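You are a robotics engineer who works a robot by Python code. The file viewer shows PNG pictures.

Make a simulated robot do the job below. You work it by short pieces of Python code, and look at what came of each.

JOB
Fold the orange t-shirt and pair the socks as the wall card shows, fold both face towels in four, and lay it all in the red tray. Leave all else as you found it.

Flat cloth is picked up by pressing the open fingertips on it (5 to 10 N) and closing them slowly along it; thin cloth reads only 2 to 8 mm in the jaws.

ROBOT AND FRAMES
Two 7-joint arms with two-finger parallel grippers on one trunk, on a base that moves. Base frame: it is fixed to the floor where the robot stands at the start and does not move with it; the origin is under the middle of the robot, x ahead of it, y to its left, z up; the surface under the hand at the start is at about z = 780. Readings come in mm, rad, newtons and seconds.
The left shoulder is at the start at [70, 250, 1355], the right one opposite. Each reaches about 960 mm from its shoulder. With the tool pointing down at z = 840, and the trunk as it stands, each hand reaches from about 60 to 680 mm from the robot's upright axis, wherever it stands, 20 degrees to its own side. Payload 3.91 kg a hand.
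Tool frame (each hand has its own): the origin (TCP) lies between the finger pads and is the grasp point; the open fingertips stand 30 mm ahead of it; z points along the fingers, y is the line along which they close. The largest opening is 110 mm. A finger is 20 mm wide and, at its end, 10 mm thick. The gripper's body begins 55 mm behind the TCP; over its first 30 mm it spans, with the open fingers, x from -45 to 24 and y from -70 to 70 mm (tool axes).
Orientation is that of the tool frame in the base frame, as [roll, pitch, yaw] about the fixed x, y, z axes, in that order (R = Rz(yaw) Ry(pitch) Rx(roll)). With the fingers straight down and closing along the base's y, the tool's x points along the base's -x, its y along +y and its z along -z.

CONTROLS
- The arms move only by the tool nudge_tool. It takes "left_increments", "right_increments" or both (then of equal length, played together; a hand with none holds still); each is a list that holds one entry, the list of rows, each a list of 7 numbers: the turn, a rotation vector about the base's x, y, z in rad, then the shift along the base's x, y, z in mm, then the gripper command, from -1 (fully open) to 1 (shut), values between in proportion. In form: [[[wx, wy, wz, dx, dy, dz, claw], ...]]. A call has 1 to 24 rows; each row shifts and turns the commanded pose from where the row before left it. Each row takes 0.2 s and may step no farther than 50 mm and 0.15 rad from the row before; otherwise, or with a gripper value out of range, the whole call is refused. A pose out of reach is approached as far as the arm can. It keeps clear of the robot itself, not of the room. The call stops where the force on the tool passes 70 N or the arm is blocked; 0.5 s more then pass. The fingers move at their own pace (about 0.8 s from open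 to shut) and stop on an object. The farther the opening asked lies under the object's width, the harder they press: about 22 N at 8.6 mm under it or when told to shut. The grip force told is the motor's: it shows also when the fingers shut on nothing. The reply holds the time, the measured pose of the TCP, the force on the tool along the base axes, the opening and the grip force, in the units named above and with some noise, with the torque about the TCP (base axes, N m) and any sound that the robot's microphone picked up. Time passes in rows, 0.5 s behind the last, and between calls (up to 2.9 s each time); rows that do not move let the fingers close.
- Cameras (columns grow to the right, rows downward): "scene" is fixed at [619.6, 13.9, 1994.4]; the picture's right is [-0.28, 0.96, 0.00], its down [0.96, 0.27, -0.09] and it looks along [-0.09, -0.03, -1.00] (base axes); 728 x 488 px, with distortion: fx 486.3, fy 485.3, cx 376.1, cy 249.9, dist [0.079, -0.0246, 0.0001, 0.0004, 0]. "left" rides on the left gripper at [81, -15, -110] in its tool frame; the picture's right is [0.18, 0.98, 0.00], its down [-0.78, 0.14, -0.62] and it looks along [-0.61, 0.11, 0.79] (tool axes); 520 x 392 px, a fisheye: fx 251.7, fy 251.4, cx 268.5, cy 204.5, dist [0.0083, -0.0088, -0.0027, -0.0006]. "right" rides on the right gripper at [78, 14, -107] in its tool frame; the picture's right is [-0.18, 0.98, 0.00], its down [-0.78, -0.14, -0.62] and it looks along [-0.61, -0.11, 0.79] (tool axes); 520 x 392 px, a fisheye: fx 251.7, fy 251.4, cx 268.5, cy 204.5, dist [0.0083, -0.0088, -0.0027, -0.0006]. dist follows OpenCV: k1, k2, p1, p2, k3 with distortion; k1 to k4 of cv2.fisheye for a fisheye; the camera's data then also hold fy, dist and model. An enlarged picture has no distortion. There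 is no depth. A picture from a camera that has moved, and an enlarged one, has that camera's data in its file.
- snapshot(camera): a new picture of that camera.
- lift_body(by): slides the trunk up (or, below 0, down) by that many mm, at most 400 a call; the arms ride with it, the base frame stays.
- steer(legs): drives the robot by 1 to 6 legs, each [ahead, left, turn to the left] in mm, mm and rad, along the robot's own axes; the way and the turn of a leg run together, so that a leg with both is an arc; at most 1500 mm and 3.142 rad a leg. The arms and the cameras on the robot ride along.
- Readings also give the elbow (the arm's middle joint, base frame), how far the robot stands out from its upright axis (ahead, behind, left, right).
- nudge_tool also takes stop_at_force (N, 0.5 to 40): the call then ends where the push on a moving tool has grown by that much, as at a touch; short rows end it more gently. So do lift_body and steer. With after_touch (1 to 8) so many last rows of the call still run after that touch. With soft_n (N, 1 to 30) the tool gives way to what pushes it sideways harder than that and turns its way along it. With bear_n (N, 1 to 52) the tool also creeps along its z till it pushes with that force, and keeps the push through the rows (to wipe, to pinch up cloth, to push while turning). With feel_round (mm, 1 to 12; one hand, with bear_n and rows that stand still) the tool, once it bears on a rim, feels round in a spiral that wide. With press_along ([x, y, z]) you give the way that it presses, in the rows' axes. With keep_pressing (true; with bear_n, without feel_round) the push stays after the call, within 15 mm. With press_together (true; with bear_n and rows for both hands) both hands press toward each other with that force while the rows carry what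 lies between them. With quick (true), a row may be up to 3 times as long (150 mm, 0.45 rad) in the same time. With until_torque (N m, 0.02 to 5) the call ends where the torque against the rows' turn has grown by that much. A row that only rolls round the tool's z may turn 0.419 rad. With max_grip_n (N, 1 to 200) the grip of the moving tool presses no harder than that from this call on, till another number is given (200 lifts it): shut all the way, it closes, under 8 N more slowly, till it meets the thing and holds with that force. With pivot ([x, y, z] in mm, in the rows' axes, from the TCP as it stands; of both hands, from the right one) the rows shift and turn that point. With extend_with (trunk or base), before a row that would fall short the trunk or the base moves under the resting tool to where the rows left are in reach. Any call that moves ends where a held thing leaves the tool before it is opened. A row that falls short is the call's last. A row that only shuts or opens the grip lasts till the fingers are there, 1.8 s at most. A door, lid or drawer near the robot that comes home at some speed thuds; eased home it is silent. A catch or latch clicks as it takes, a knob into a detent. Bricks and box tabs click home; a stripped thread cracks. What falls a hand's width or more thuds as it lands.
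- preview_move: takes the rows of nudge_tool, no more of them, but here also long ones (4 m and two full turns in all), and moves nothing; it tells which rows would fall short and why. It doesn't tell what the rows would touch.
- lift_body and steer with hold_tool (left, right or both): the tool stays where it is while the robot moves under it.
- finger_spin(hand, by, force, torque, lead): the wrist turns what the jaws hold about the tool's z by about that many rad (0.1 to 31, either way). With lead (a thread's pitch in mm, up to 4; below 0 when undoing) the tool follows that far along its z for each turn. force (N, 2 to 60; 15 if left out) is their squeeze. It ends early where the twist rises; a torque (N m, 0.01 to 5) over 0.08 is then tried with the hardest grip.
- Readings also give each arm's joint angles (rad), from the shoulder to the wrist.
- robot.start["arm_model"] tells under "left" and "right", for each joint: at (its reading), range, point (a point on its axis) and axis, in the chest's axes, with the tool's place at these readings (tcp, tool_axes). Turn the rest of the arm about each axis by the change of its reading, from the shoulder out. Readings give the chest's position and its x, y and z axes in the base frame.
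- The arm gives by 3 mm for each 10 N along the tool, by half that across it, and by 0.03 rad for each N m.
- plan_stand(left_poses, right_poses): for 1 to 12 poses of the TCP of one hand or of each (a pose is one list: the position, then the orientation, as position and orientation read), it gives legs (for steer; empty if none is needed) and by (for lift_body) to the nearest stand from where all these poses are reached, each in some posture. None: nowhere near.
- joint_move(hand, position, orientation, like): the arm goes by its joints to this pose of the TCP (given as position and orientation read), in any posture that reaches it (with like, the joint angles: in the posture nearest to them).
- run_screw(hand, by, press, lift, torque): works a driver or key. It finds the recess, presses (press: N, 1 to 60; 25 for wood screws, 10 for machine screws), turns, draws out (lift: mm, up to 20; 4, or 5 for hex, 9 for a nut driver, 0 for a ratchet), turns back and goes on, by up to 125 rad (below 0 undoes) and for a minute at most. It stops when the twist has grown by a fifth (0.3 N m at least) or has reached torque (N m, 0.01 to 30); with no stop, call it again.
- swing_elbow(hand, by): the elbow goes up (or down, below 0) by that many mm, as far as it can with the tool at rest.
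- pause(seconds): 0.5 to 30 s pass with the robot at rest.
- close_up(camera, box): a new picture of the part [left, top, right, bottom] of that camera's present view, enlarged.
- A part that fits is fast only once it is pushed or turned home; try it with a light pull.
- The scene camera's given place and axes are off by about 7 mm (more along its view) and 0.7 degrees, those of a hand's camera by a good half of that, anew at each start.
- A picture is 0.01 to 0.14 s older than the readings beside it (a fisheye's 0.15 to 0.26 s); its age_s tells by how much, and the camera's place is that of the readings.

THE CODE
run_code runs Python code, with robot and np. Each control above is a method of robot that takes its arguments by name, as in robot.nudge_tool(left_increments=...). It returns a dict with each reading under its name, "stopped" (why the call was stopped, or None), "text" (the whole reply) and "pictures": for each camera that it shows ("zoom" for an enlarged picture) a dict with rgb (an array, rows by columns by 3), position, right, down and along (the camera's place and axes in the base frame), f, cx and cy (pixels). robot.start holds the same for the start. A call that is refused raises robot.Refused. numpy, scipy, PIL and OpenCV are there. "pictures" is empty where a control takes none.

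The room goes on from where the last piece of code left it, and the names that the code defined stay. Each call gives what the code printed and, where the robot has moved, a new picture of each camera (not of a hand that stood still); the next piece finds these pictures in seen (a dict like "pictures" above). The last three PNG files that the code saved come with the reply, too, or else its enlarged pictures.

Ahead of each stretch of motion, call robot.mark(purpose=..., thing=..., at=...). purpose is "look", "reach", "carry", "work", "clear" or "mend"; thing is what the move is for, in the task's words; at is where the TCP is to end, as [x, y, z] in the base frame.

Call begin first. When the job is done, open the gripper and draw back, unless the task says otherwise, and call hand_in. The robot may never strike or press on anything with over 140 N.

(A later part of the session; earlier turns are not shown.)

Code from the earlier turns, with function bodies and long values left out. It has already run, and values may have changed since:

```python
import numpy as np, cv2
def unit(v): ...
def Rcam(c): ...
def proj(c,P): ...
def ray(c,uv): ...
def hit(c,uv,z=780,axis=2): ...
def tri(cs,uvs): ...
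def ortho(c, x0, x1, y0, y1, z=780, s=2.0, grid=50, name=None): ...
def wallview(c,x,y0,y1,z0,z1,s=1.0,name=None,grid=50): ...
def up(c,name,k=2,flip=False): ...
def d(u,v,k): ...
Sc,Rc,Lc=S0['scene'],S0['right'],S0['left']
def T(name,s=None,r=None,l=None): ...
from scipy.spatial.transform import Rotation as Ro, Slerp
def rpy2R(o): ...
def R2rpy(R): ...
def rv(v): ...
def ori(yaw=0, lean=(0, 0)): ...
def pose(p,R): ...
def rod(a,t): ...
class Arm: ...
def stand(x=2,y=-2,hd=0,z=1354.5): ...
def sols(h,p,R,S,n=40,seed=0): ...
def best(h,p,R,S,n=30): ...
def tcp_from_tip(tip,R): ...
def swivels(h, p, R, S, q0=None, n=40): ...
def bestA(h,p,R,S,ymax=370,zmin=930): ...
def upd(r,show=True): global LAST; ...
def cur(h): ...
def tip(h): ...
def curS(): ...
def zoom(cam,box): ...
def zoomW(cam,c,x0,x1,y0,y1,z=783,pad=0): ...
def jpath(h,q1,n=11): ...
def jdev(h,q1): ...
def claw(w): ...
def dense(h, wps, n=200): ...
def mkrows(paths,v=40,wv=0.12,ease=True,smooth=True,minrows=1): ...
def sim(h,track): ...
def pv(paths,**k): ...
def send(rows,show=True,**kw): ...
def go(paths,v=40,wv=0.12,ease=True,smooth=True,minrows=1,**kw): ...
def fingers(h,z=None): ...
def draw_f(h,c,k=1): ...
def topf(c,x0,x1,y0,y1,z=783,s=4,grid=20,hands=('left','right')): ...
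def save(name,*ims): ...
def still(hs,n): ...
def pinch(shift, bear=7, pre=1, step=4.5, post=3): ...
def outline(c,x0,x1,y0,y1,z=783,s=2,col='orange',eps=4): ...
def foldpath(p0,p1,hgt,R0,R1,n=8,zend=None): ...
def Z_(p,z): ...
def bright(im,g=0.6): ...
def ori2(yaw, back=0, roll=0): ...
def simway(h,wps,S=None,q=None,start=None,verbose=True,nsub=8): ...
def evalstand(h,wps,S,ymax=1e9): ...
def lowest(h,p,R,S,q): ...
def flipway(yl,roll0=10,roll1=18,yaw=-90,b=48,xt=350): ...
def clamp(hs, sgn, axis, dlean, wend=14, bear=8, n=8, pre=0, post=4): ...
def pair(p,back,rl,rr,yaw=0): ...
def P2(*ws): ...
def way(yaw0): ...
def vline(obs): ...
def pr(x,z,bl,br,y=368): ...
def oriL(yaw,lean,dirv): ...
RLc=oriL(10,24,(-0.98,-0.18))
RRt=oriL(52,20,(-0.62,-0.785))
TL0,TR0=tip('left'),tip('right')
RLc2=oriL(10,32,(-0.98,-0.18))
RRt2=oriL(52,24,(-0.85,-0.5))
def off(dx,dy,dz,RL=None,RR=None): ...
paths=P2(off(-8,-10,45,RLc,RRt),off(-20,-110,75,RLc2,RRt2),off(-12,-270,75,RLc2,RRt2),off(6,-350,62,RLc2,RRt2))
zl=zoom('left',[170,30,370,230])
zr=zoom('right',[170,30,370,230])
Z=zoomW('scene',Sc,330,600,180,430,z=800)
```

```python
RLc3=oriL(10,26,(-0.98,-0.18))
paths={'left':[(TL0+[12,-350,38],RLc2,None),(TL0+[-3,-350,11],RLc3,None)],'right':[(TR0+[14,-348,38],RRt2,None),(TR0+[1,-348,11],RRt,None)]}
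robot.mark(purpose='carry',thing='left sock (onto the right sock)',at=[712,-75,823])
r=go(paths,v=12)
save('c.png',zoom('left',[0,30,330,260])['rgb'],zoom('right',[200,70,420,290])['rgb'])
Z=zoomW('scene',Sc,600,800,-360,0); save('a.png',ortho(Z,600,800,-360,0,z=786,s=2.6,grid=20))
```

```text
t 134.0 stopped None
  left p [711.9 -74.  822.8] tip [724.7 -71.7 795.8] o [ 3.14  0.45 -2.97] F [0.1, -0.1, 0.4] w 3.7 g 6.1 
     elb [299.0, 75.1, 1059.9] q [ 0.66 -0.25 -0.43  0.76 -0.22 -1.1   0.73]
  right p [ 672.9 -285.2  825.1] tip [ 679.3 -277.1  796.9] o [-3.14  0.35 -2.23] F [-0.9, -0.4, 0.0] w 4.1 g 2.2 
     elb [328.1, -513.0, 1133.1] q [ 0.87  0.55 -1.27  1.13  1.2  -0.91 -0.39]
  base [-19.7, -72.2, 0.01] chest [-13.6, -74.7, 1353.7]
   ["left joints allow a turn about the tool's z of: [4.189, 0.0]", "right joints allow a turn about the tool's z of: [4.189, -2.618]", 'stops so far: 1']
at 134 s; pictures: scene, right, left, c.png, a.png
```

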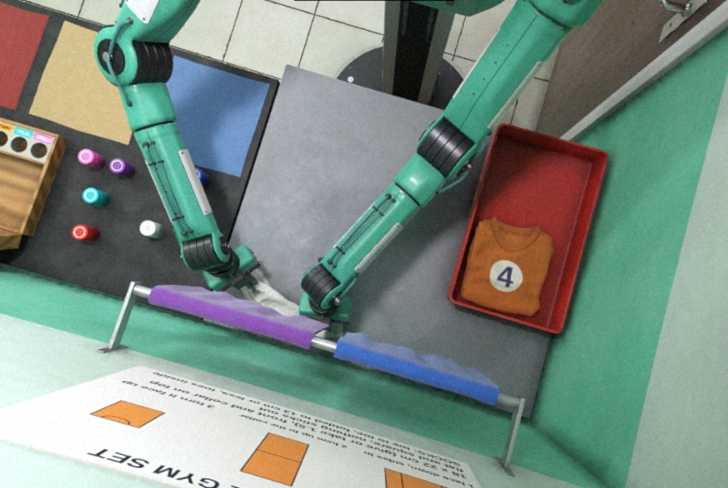

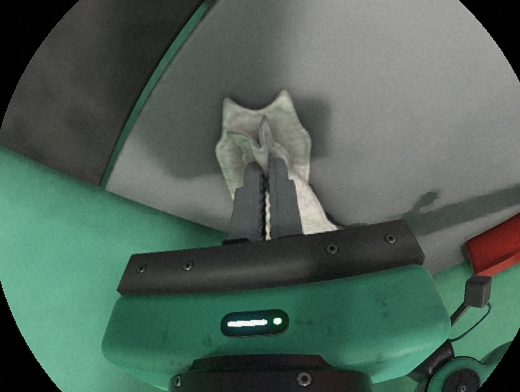

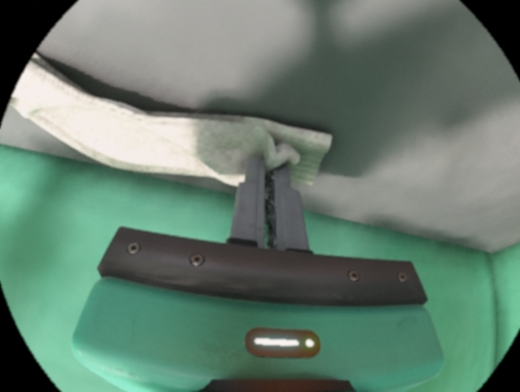

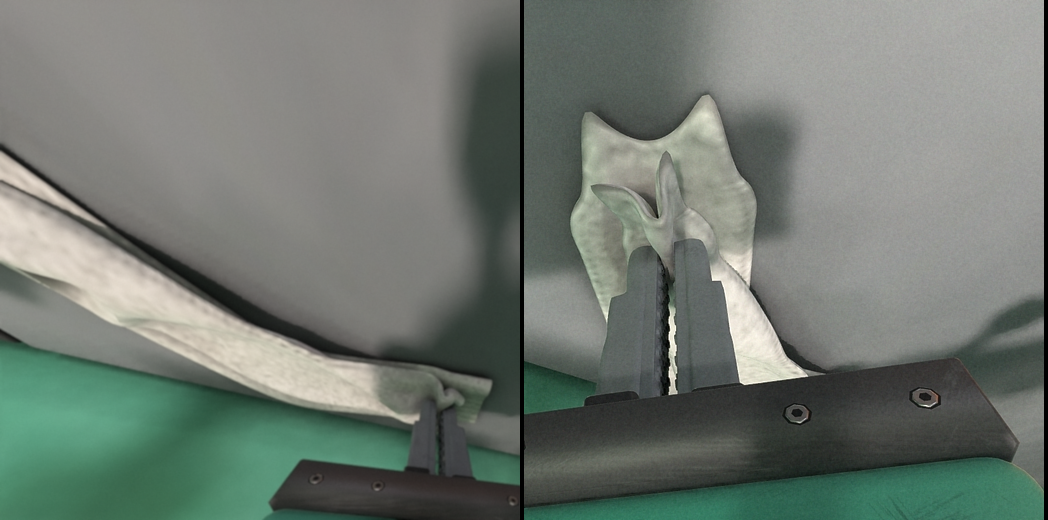

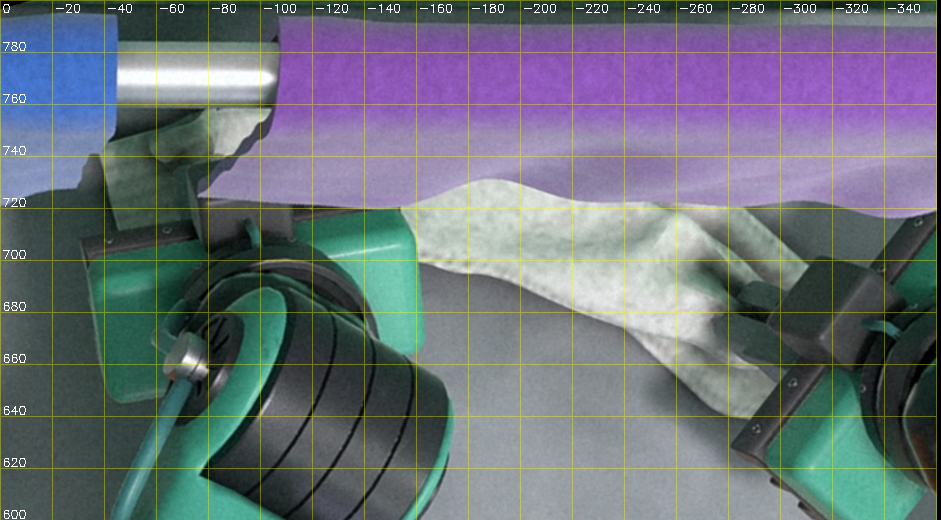

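```python
z1=zoom('left',[10,50,170,210]); z2=zoom('right',[270,150,390,270])
save('c.png',(255*(z1['rgb']/255.)**1.6).astype(np.uint8),(255*(z2['rgb']/255.)**1.6).astype(np.uint8))
save('a.png',ortho(zoom('left',[0,30,330,260]),640,820,-330,0,z=786,s=3,grid=20))
```

```text
at 134 s; pictures: c.png, a.png
```

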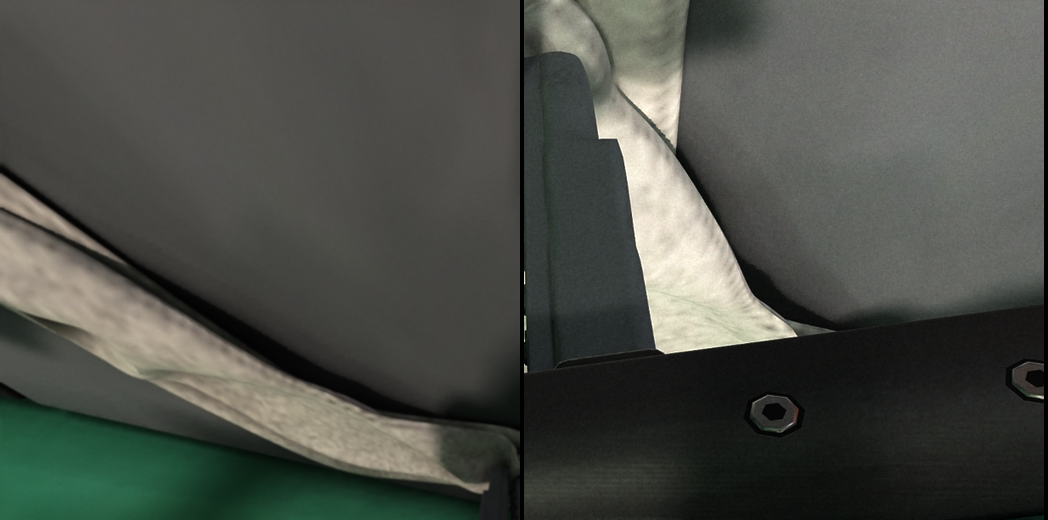

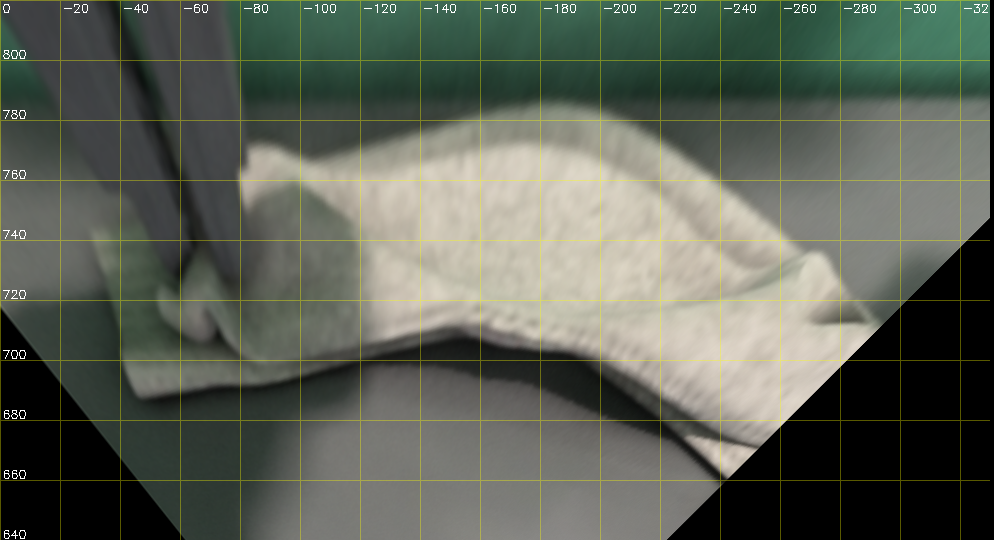

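```python
RLk=rv(np.array([-0.96,-0.28,0])*np.radians(7))@oriL(16,22,(-0.96,-0.28))
RRk=rv(np.cross([0,0,1],[-0.643,-0.766,0])*np.radians(7))@oriL(-40,12,(-0.766,0.643))
print(RLk.round(2),RRk.round(2))
tl,tr_=tip('left'),tip('right')
paths={'left':[(tl+[4,-2,-3],None,0),(tl+[3,8,-2],None,26),(tl+[1,16,10],None,42),([726,-50,822],RLk,42)],
       'right':[(tr_+[4,1,-3],None,0),(tr_+[4,1,-2],None,26),(tr_+[0,-3,12],None,44),([664,-299,824],RRk,44)]}
robot.mark(purpose='clear',thing='left sock (let go on the right sock)',at=[715,-50,850])
rows1,_=mkrows({h:paths[h][:3] for h in paths},v=6,minrows=6); send(rows1,show=False)
robot.mark(purpose='reach',thing='both socks (cuffs and toes)',at=[715,-50,850])
pp={h:paths[h][3:] for h in paths}
if pv(pp,wv=0.13):
    r=go(pp,wv=0.13)
    zl=zoom('left',[170,30,370,230]); zr=zoom('right',[170,30,370,230])
    save('b.png',topf(zl,650,790,-130,10,786),topf(zr,600,740,-360,-220,786))
    save('c.png',zl['rgb'],zr['rgb'])
```

```text
[[-0.88 -0.27  0.39]
 [-0.3   0.95 -0.  ]
 [-0.37 -0.12 -0.92]] [[-0.73  0.64  0.24]
 [ 0.65  0.76 -0.04]
 [-0.21  0.12 -0.97]]
rows 14
  sim left elb end [ 297.   88. 1053.] ymax 88.0 zmin 1053.0 margin 0.17 err 0.1 q [ 0.64 -0.22 -0.33  0.88 -0.12 -1.18  0.72]
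  sim right elb end [ 315. -501. 1106.] ymax -501.0 zmin 1106.0 margin 0.75 err 0.3 q [ 0.78  0.51 -1.08  1.28  0.73 -1.26  1.42]
  preview: every row is in reach
t 139.6 stopped None
  left p [713.9 -48.9 849.3] tip [725.6 -49.  821.7] o [-3.01  0.38 -2.81] F [-0.3, -0.3, 0.1] w 42.7 g 0.0 
     elb [292.0, 89.0, 1049.0] q [ 0.62 -0.22 -0.33  0.91 -0.13 -1.19  0.72]
  right p [ 656.4 -297.3  853.4] tip [ 663.4 -298.6  824.3] o [3.02 0.21 2.41] F [-0.4, 0.3, -0.4] w 44.2 g 0.0 
     elb [311.8, -502.1, 1106.1] q [ 0.78  0.52 -1.07  1.3   0.72 -1.27  1.43]
  base [-19.7, -72.2, 0.01] chest [-13.6, -74.5, 1353.4]
   ["left joints allow a turn about the tool's z of: [4.363, -0.175]", "right joints allow a turn about the tool's z of: [2.269, -4.712]", 'stops so far: 1']
at 140 s; pictures: scene, right, left, b.png, c.png
```

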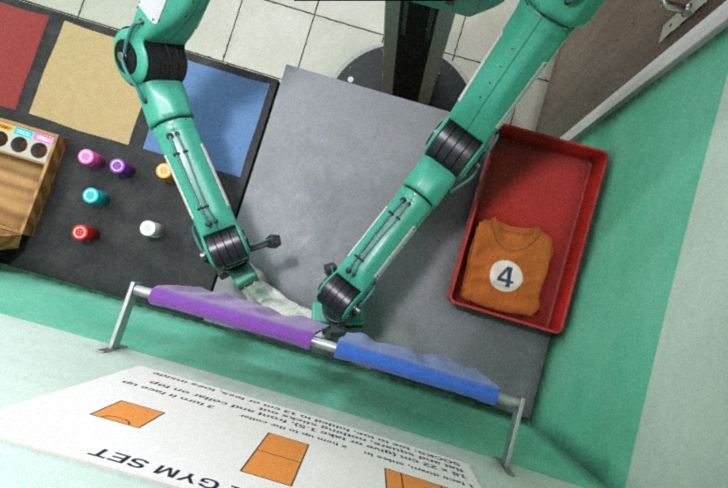

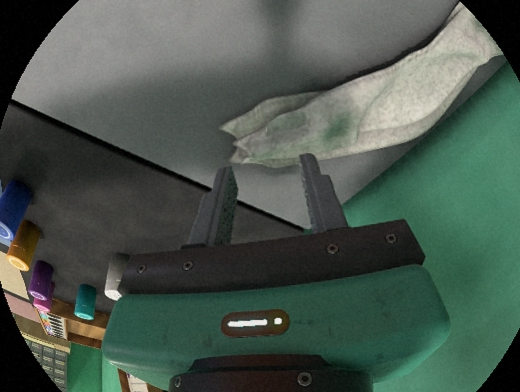

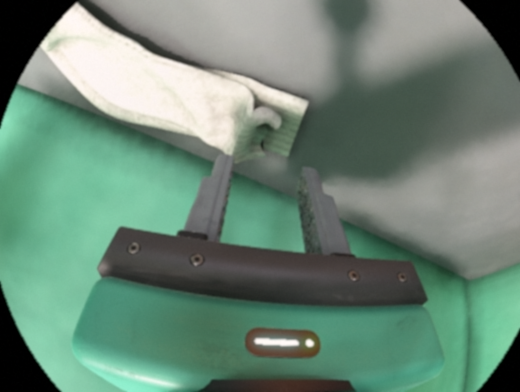

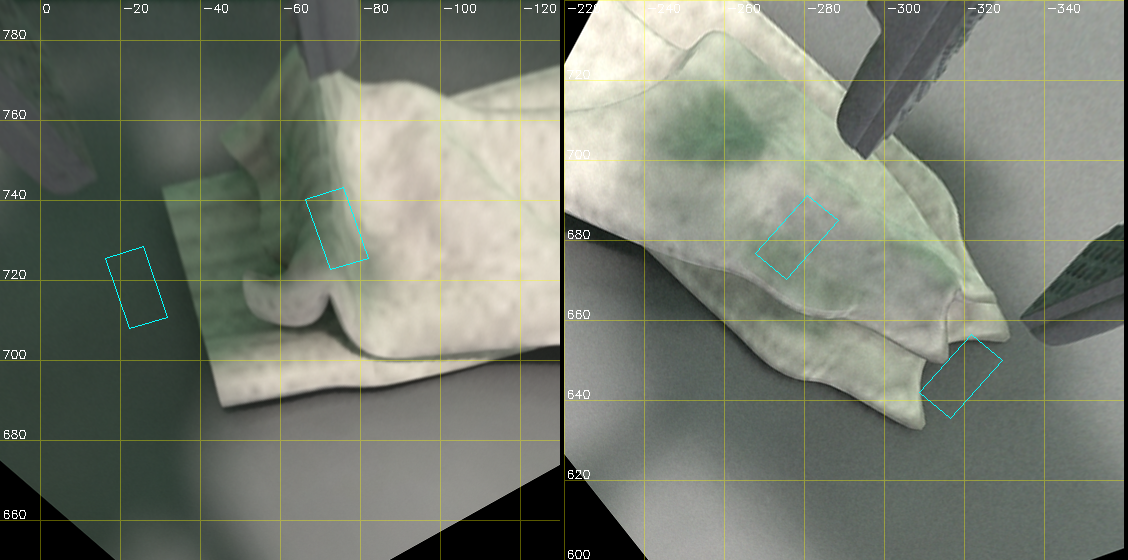

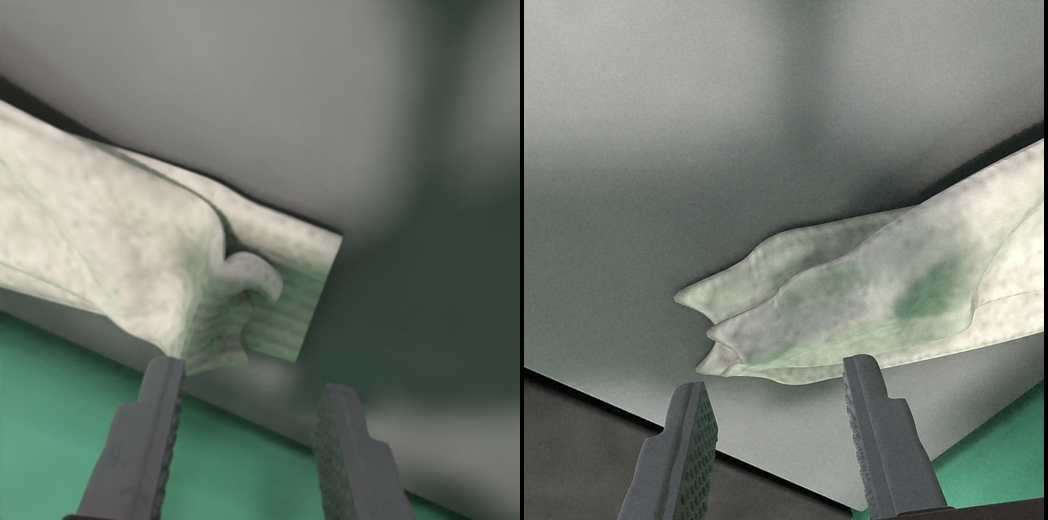

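```python
robot.mark(purpose='reach',thing='both socks (cuffs and toes)',at=[714,-53,816])
r=go({'left':[([725,-54,795],RLk,50)],'right':[([662,-301,795],RRk,45)]},v=12,show=False)
r=send(still(['left','right'],7),bear_n=9)
zl=zoom('left',[180,90,360,250]); zr=zoom('right',[180,90,360,250]); save('a.png',zl['rgb'],zr['rgb'])
```

```text
t 142.2 stopped None
  left p [717.3 -54.5 813.8] tip [729.  -54.4 786.2] o [-3.02  0.38 -2.81] F [-4.8, -0.2, 7.0] w 50.3 g 0.0 
     elb [305.1, 82.0, 1062.9] q [ 0.67 -0.23 -0.33  0.72 -0.14 -1.06  0.75]
  right p [ 657.5 -299.8  816.3] tip [ 664.4 -301.2  787.1] o [3.02 0.21 2.42] F [-3.0, -0.8, 11.4] w 44.4 g 1.1 
     elb [313.2, -487.1, 1098.1] q [ 0.76  0.48 -1.1   1.19  0.72 -1.19  1.39]
  base [-19.8, -72.2, 0.01] chest [-17.0, -74.4, 1354.0]
   ['left_mean force: [-2.6, -0.07, 3.05]', 'right_mean force: [-1.15, -0.21, 4.61]', "left joints allow a turn about the tool's z of: [4.189, -0.349]", "right joints allow a turn about the tool's z of: [2.443, -4.712]", 'stops so far: 1']
at 142 s; pictures: scene, right, left, a.png
```

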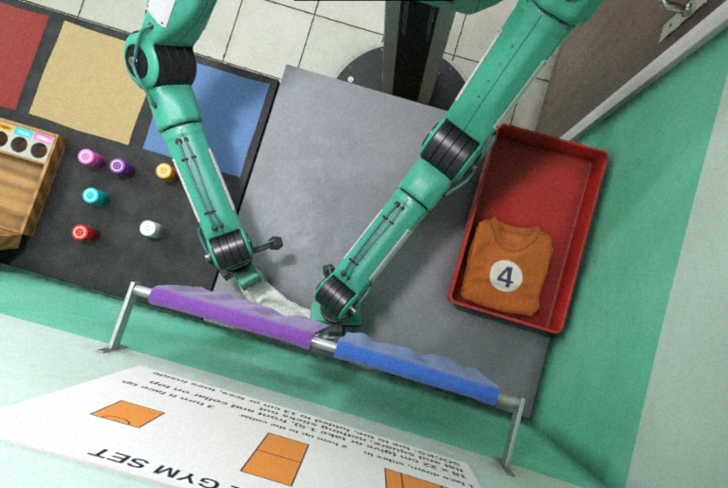

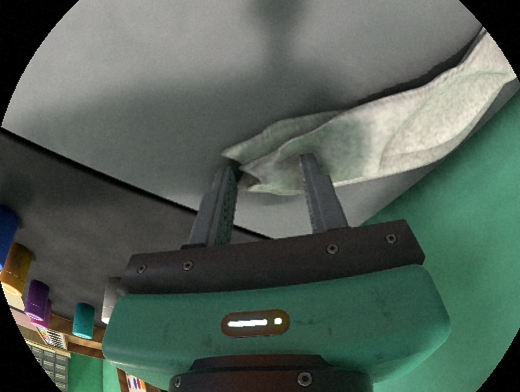

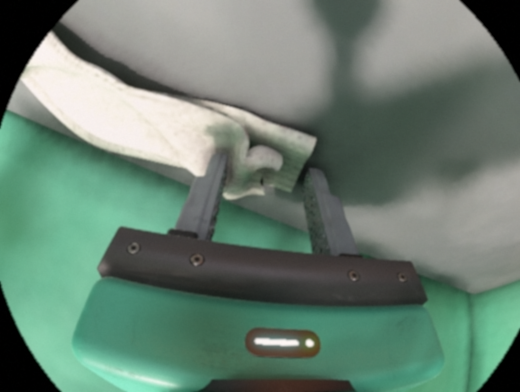

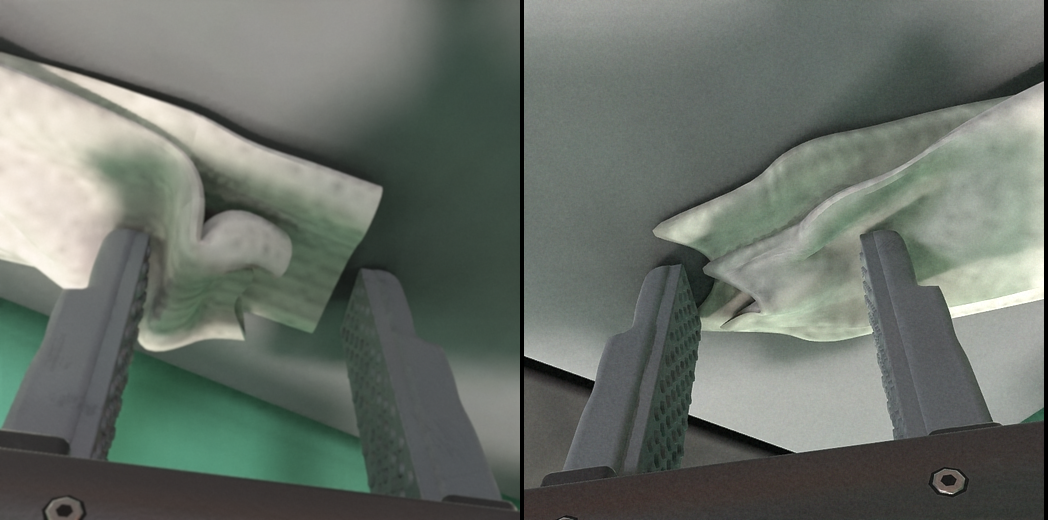

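```python
robot.mark(purpose='work',thing='both socks (pinch cuffs and toes)',at=[722,-68,814])
r=clamp(['left','right'],{'left':-1,'right':1},{'left':[-0.96,-0.28,0],'right':[0.766,-0.643,0]},9,wend=12,bear=9,n=9)
zl=zoom('left',[180,90,360,250]); zr=zoom('right',[180,90,360,250]); save('a.png',zl['rgb'],zr['rgb'])
```

```text
t 154.8 stopped None
  left p [721.9 -68.7 812.8] tip [734.9 -72.8 786.1] o [-2.85  0.37 -2.75] F [-5.3, 1.8, 7.5] w 7.7 g 4.4 
     elb [297.0, 83.0, 1055.0] q [ 0.64 -0.23 -0.28  0.75 -0.04 -0.96  0.7 ]
  right p [ 663.5 -291.5  815.4] tip [ 673.3 -289.3  787.1] o [2.86 0.2  2.39] F [-5.1, -2.5, 7.5] w 7.3 g 3.0 
     elb [296.9, -497.9, 1088.8] q [ 0.71  0.51 -1.05  1.23  0.72 -1.03  1.39]
  base [-19.7, -72.2, 0.01] chest [-16.9, -74.4, 1353.9]
   ['left_mean force: [-5.26, 1.81, 7.5]', 'right_mean force: [-5.06, -2.44, 7.53]', "left joints allow a turn about the tool's z of: [4.189, -0.175]", "right joints allow a turn about the tool's z of: [2.443, -4.887]", 'stops so far: 1']
at 155 s; pictures: scene, right, left, a.png
```

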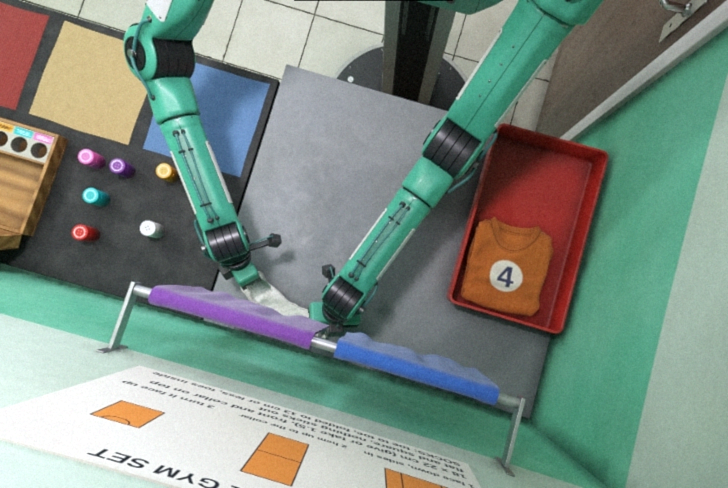

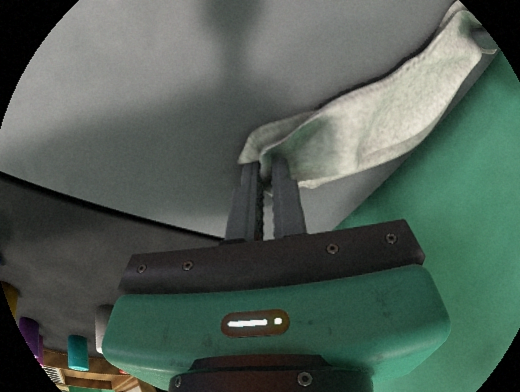

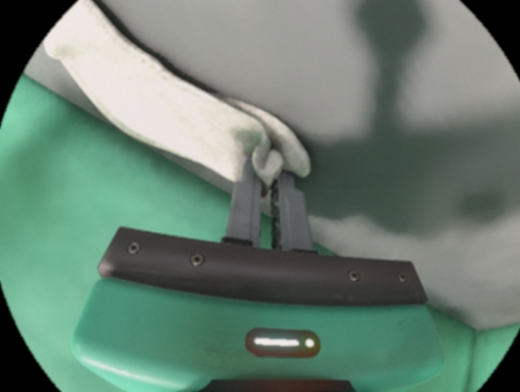

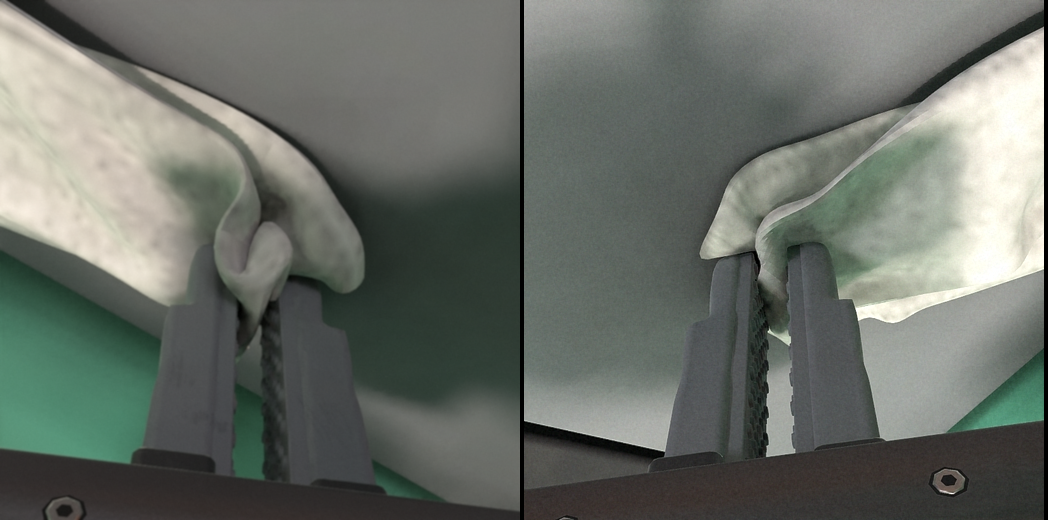

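```python
TL1,TR1=tip('left'),tip('right'); RL1,RR1=cur('left')[1],cur('right')[1]
H0=np.array([745,-187,0.])
def drag(f,dz,Hn=np.array([500,-125,0.]),ang=14):
    Y=rv([0,0,np.radians(ang*f)]); Hc=H0+(Hn-H0)*f
    RLe=ori(14+14,(0,0)); RRe=ori(-40+14)
    RLe=oriL(28,10,(-0.47,0.88)); RRe=oriL(-26,10,(-0.44,-0.9))
    g=max(0,(f-0.25)/0.75)
    sl=lambda A,B: Slerp([0,1],Ro.from_matrix([A,B]))(g).as_matrix()
    return ((Hc+Y@(TL1-H0)+[0,0,dz],sl(rv([0,0,np.radians(ang*min(f,.25))])@RL1,RLe),None),(Hc+Y@(TR1-H0)+[0,0,dz],sl(rv([0,0,np.radians(ang*min(f,.25))])@RR1,RRe),None))
robot.mark(purpose='carry',thing='both socks (out to the free table)',at=[660,-55,825])
r=go(P2(drag(0.03,10),drag(0.25,12)),v=18)
Z=zoomW('scene',Sc,560,800,-360,0); save('a.png',ortho(Z,560,800,-360,0,z=786,s=2.4,grid=20))
save('c.png',zoom('left',[30,0,330,260])['rgb'],zoom('right',[200,0,500,260])['rgb'])
```

```text
t 156.7 stopped None
  left p [654.6 -54.5 822.6] tip [667.8 -57.9 795.9] o [-2.84  0.37 -2.69] F [-0.4, -0.5, 0.1] w 7.5 g 3.9 
     elb [224.0, 109.1, 1002.0] q [ 0.42 -0.16 -0.37  1.16 -0.06 -1.13  0.8 ]
  right p [ 611.  -280.9  823.9] tip [ 620.8 -278.1  795.7] o [2.86 0.2  2.45] F [-1.0, -0.4, -0.3] w 4.4 g 22.6 
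     elb [267.0, -529.0, 1084.9] q [ 0.63  0.59 -1.06  1.45  0.67 -1.08  1.45]
  base [-19.7, -72.2, 0.01] chest [-14.4, -74.4, 1353.9]
   ["left joints allow a turn about the tool's z of: [5.236, 0.0]", "right joints allow a turn about the tool's z of: [2.443, -5.236]", 'stops so far: 1']
at 157 s; pictures: scene, right, left, a.png, c.png
```

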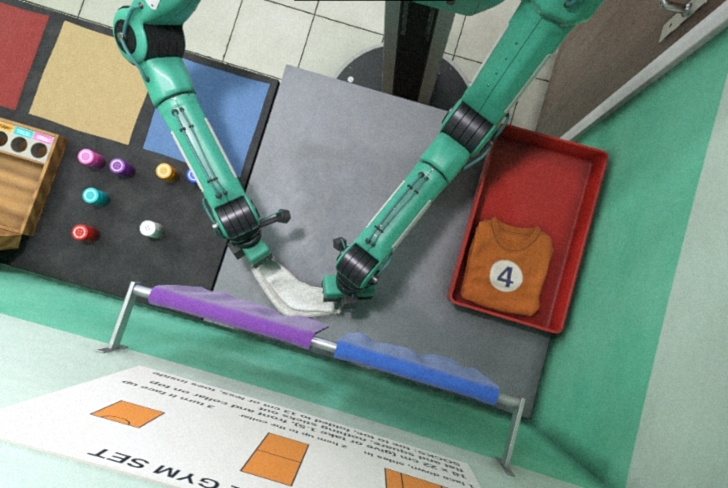

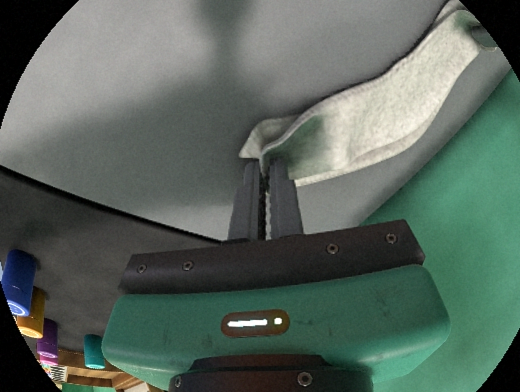

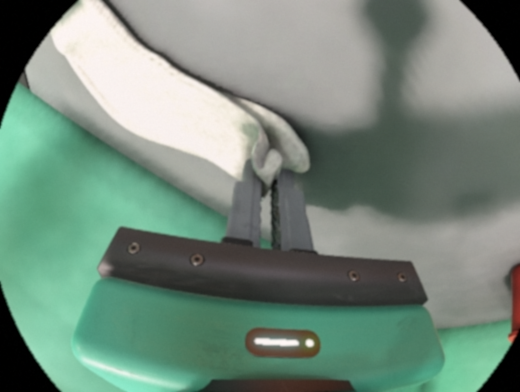

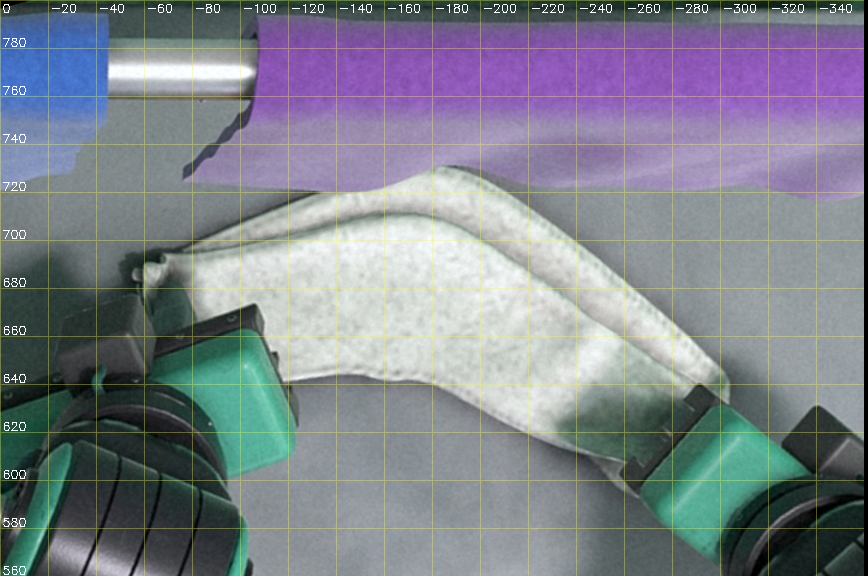

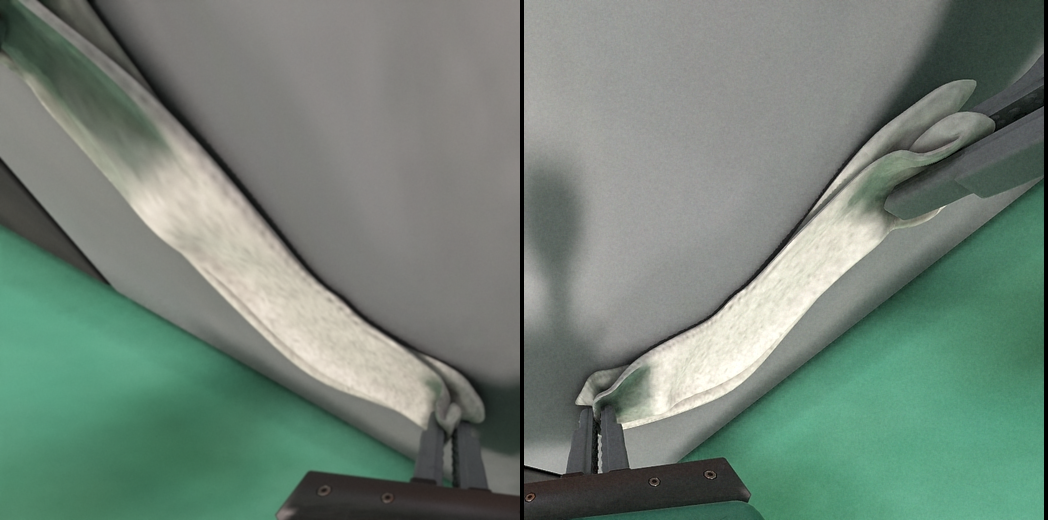

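```python
def drag2(f,dz,sl):
    a,b=drag(f,dz); return ((a[0]+[0,-sl,0],a[1],None),(b[0]+[0,sl,0],b[1],None))
paths=P2(drag2(0.6,12,3),drag2(1,11,3))
robot.mark(purpose='carry',thing='both socks (out to the free table)',at=[461,-15,826])
if pv(paths,v=26):
    r=go(paths,v=26)
    Z=zoomW('scene',Sc,380,600,-300,40); save('a.png',ortho(Z,380,600,-300,40,z=788,s=2.8,grid=20))
```

```text
rows 9
  sim left elb end [ 96. 127. 960.] ymax 127.0 zmin 960.0 margin 0.24 err 0.3 q [ 0.07 -0.11 -0.33  1.67  0.04 -1.64  0.81]
  sim right elb end [ 223. -566. 1085.] ymax -527.0 zmin 1084.0 margin 0.73 err 0.2 q [ 0.53  0.71 -1.13  1.78  0.8  -1.25  1.42]
  preview: every row is in reach
t 159.0 stopped None
  left p [460.1 -14.9 827. ] tip [462.6 -19.5 797.5] o [-2.96  0.   -2.66] F [-0.4, -0.5, -0.1] w 7.5 g 3.7 
     elb [93.0, 127.9, 959.0] q [ 0.07 -0.11 -0.33  1.68  0.04 -1.65  0.81]
  right p [ 452.8 -242.7  827.8] tip [ 455.1 -238.   798.3] o [2.97 0.   2.68] F [-0.4, -0.4, 0.0] w 4.2 g 21.4 
     elb [221.1, -566.2, 1084.0] q [ 0.52  0.71 -1.13  1.8   0.79 -1.25  1.44]
  base [-19.7, -72.2, 0.01] chest [-15.5, -74.5, 1353.6]
   ["left joints allow a turn about the tool's z of: [5.411, -0.175]", "right joints allow a turn about the tool's z of: [2.443, -5.236]", 'stops so far: 1']
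at 159 s; pictures: scene, right, left, a.png
```

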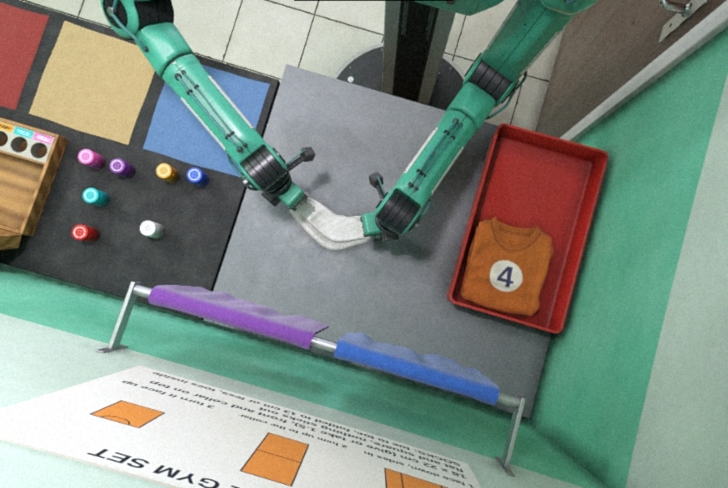

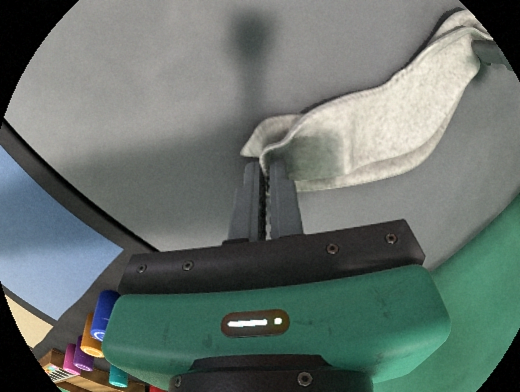

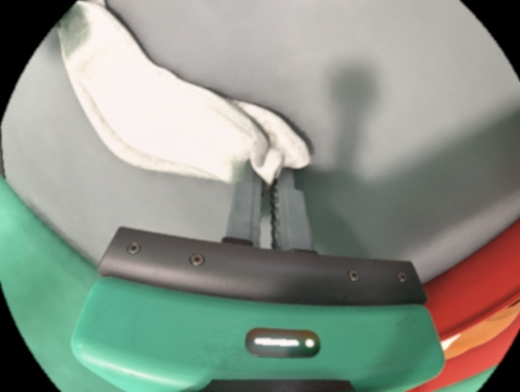

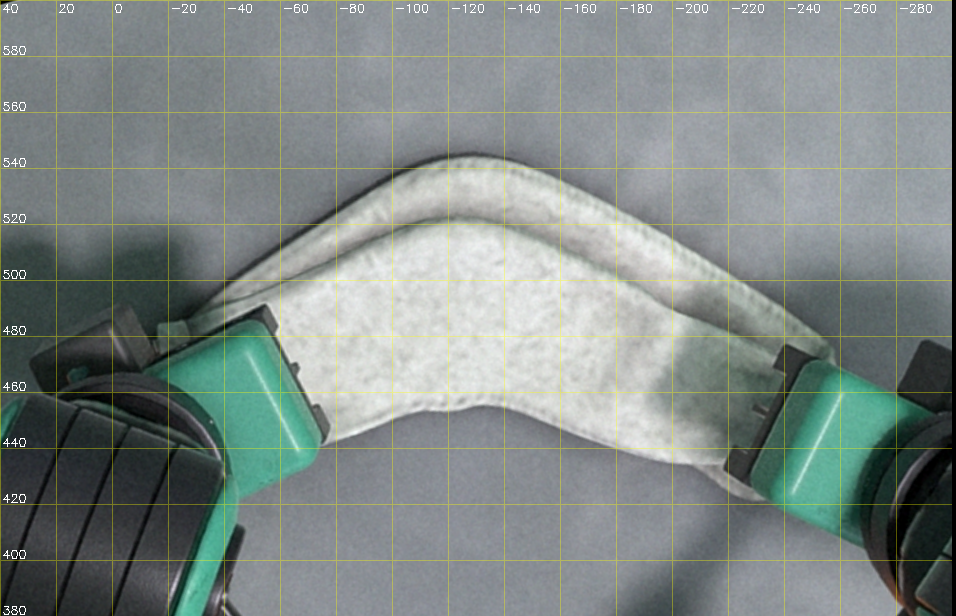

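```python
RLo=oriL(24,38,(-0.55,0.83))
pr_=foldpath(tip('right'),[480,-116,808],50,cur('right')[1],oriL(0,4,(0,1)),n=6)
sl=Slerp([0,1],Ro.from_matrix([cur('left')[1],RLo]))
pl_=[(tip('left')+[0,2*min(1,i/3),2*min(1,i/3)],sl(min(1,i/4)).as_matrix(),None) for i in range(1,7)]
paths={'left':pl_,'right':pr_}
robot.mark(purpose='work',thing='both socks (fold the toes in)',at=[480,-114,838])
if pv(paths,v=16,wv=0.09):
    r=go(paths,v=16,wv=0.09)
    Z=zoomW('scene',Sc,380,600,-260,40); save('a.png',ortho(Z,380,600,-260,40,z=790,s=2.8,grid=20))
    save('c.png',zoom('left',[130,50,330,250])['rgb'],zoom('right',[170,60,400,260])['rgb'])
```

```text
rows 12
  sim left elb end [ 24. 163. 954.] ymax 163.0 zmin 954.0 margin 0.29 err 0.0 q [-0.11 -0.02 -0.2   1.77  0.45 -1.22  0.54]
  sim right elb end [ 321. -432. 1077.] ymax -432.0 zmin 1077.0 margin 0.46 err 0.2 q [ 0.75  0.33 -1.34  1.54  0.78 -1.54  1.16]
  preview: every row is in reach
t 162.6 stopped None
  left p [452.7  -2.3 822.7] tip [462.9 -17.6 799. ] o [-2.49  0.1  -2.69] F [0.1, -0.6, 0.2] w 7.5 g 2.6 
     elb [22.0, 163.1, 955.0] q [-0.11 -0.02 -0.21  1.78  0.44 -1.22  0.54]
  right p [ 480.1 -114.4  837.3] tip [ 480.1 -116.6  807.4] o [-3.07  0.    3.14] F [0.0, 0.0, 0.2] w 4.1 g 22.0 
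     elb [321.9, -433.0, 1078.0] q [ 0.76  0.34 -1.35  1.55  0.78 -1.54  1.18]
  base [-19.7, -72.2, 0.01] chest [-15.7, -73.4, 1354.1]
   ["left joints allow a turn about the tool's z of: [6.283, -0.349]", "right joints allow a turn about the tool's z of: [2.443, -4.538]", 'stops so far: 1']
at 163 s; pictures: scene, right, left, a.png, c.png
```

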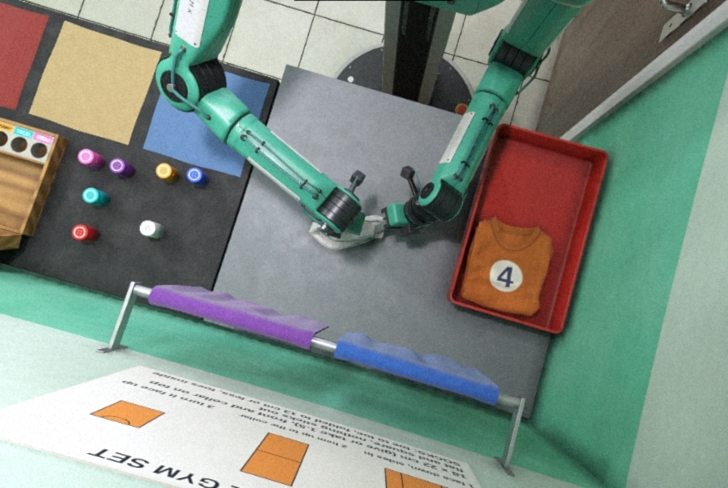

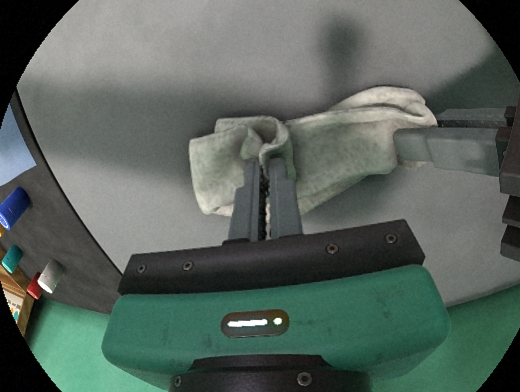

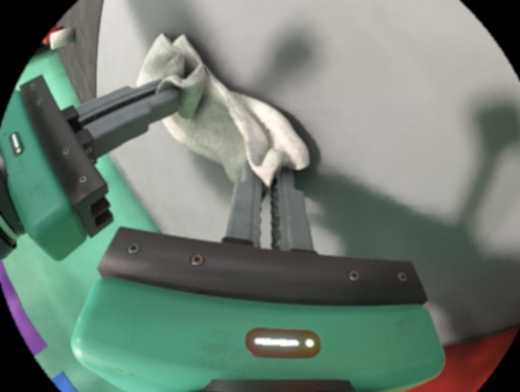

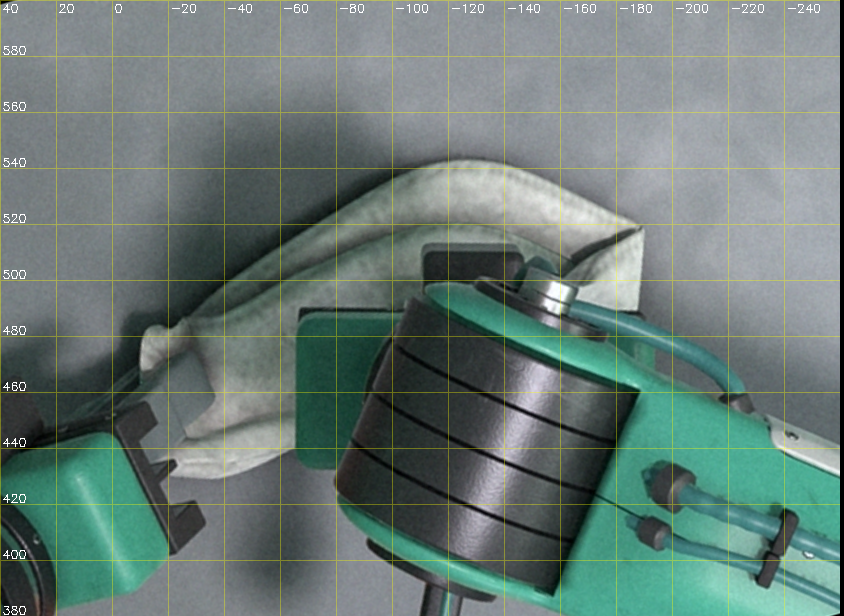

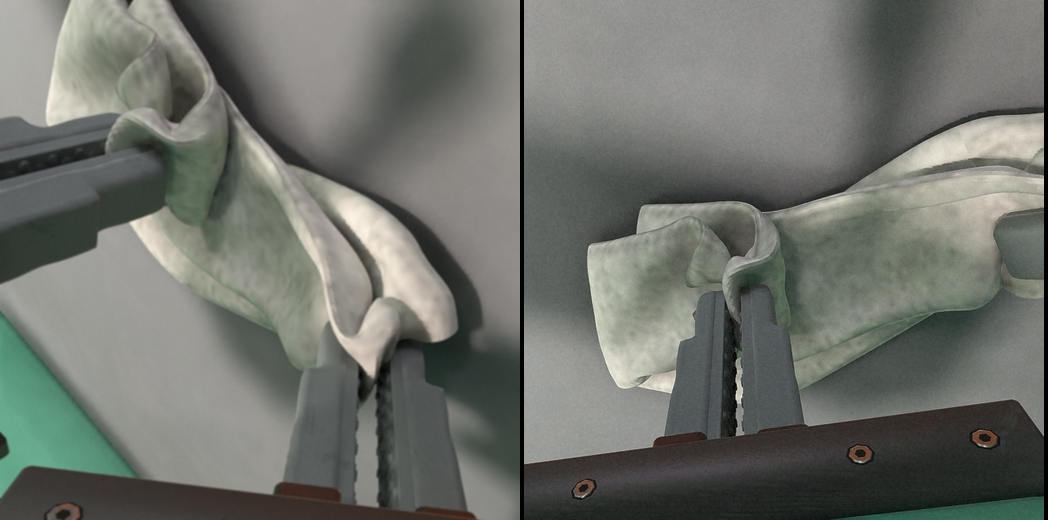

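```python
r=go({'right':[([481,-106,805],oriL(0,2,(0,1)),0)]},v=8,show=False)
robot.mark(purpose='clear',thing='both socks (let go of the toes)',at=[470,-230,900])
p1={'right':[([481,-102,805],oriL(0,3,(0,-1)),16),([481,-84,803],oriL(0,14,(0,-1)),20),([481,-70,803],oriL(0,20,(0,-1)),20),([480,-78,845],oriL(0,20,(0,-1)),26),([465,-260,880],oriL(0,15,(0,-1)),40)]}
if pv(p1,v=20,wv=0.1):
    r=go({'right':p1['right'][:4]},v=12,wv=0.09,show=False); r=go({'right':p1['right'][4:]},v=40)
    Z=zoomW('scene',Sc,380,600,-260,40); save('a.png',ortho(Z,380,600,-260,40,z=790,s=2.8,grid=20))
    save('c.png',zoom('left',[110,20,330,230])['rgb'],zoom('right',[290,40,490,240])['rgb'])
```

```text
rows 17
  sim right elb end [ 235. -604. 1136.] ymax -429.0 zmin 1060.0 margin 0.51 err 0.3 q [ 0.65  0.84 -1.11  1.88  1.1  -1.28  0.91]
  preview: every row is in reach
t 168.3 stopped None
  left p [452.5  -3.4 822.8] tip [462.7 -18.7 799.1] o [-2.49  0.1  -2.69] F [-0.4, -0.1, 0.4] w 7.5 g 2.4 
     elb [22.0, 163.1, 955.0] q [-0.11 -0.02 -0.21  1.78  0.44 -1.22  0.55]
  right p [ 464.8 -268.3  908.6] tip [ 464.8 -260.5  879.6] o [ 2.88 -0.    3.14] F [-0.7, -0.3, 0.1] w 38.8 g 0.0 
     elb [235.0, -606.1, 1137.0] q [ 0.65  0.84 -1.11  1.89  1.1  -1.28  0.92]
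  base [-19.7, -72.2, 0.01] chest [-16.0, -74.5, 1353.7]
   ["right joints allow a turn about the tool's z of: [2.967, -4.014]", 'stops so far: 1']
at 168 s; pictures: scene, right, a.png, c.png
```

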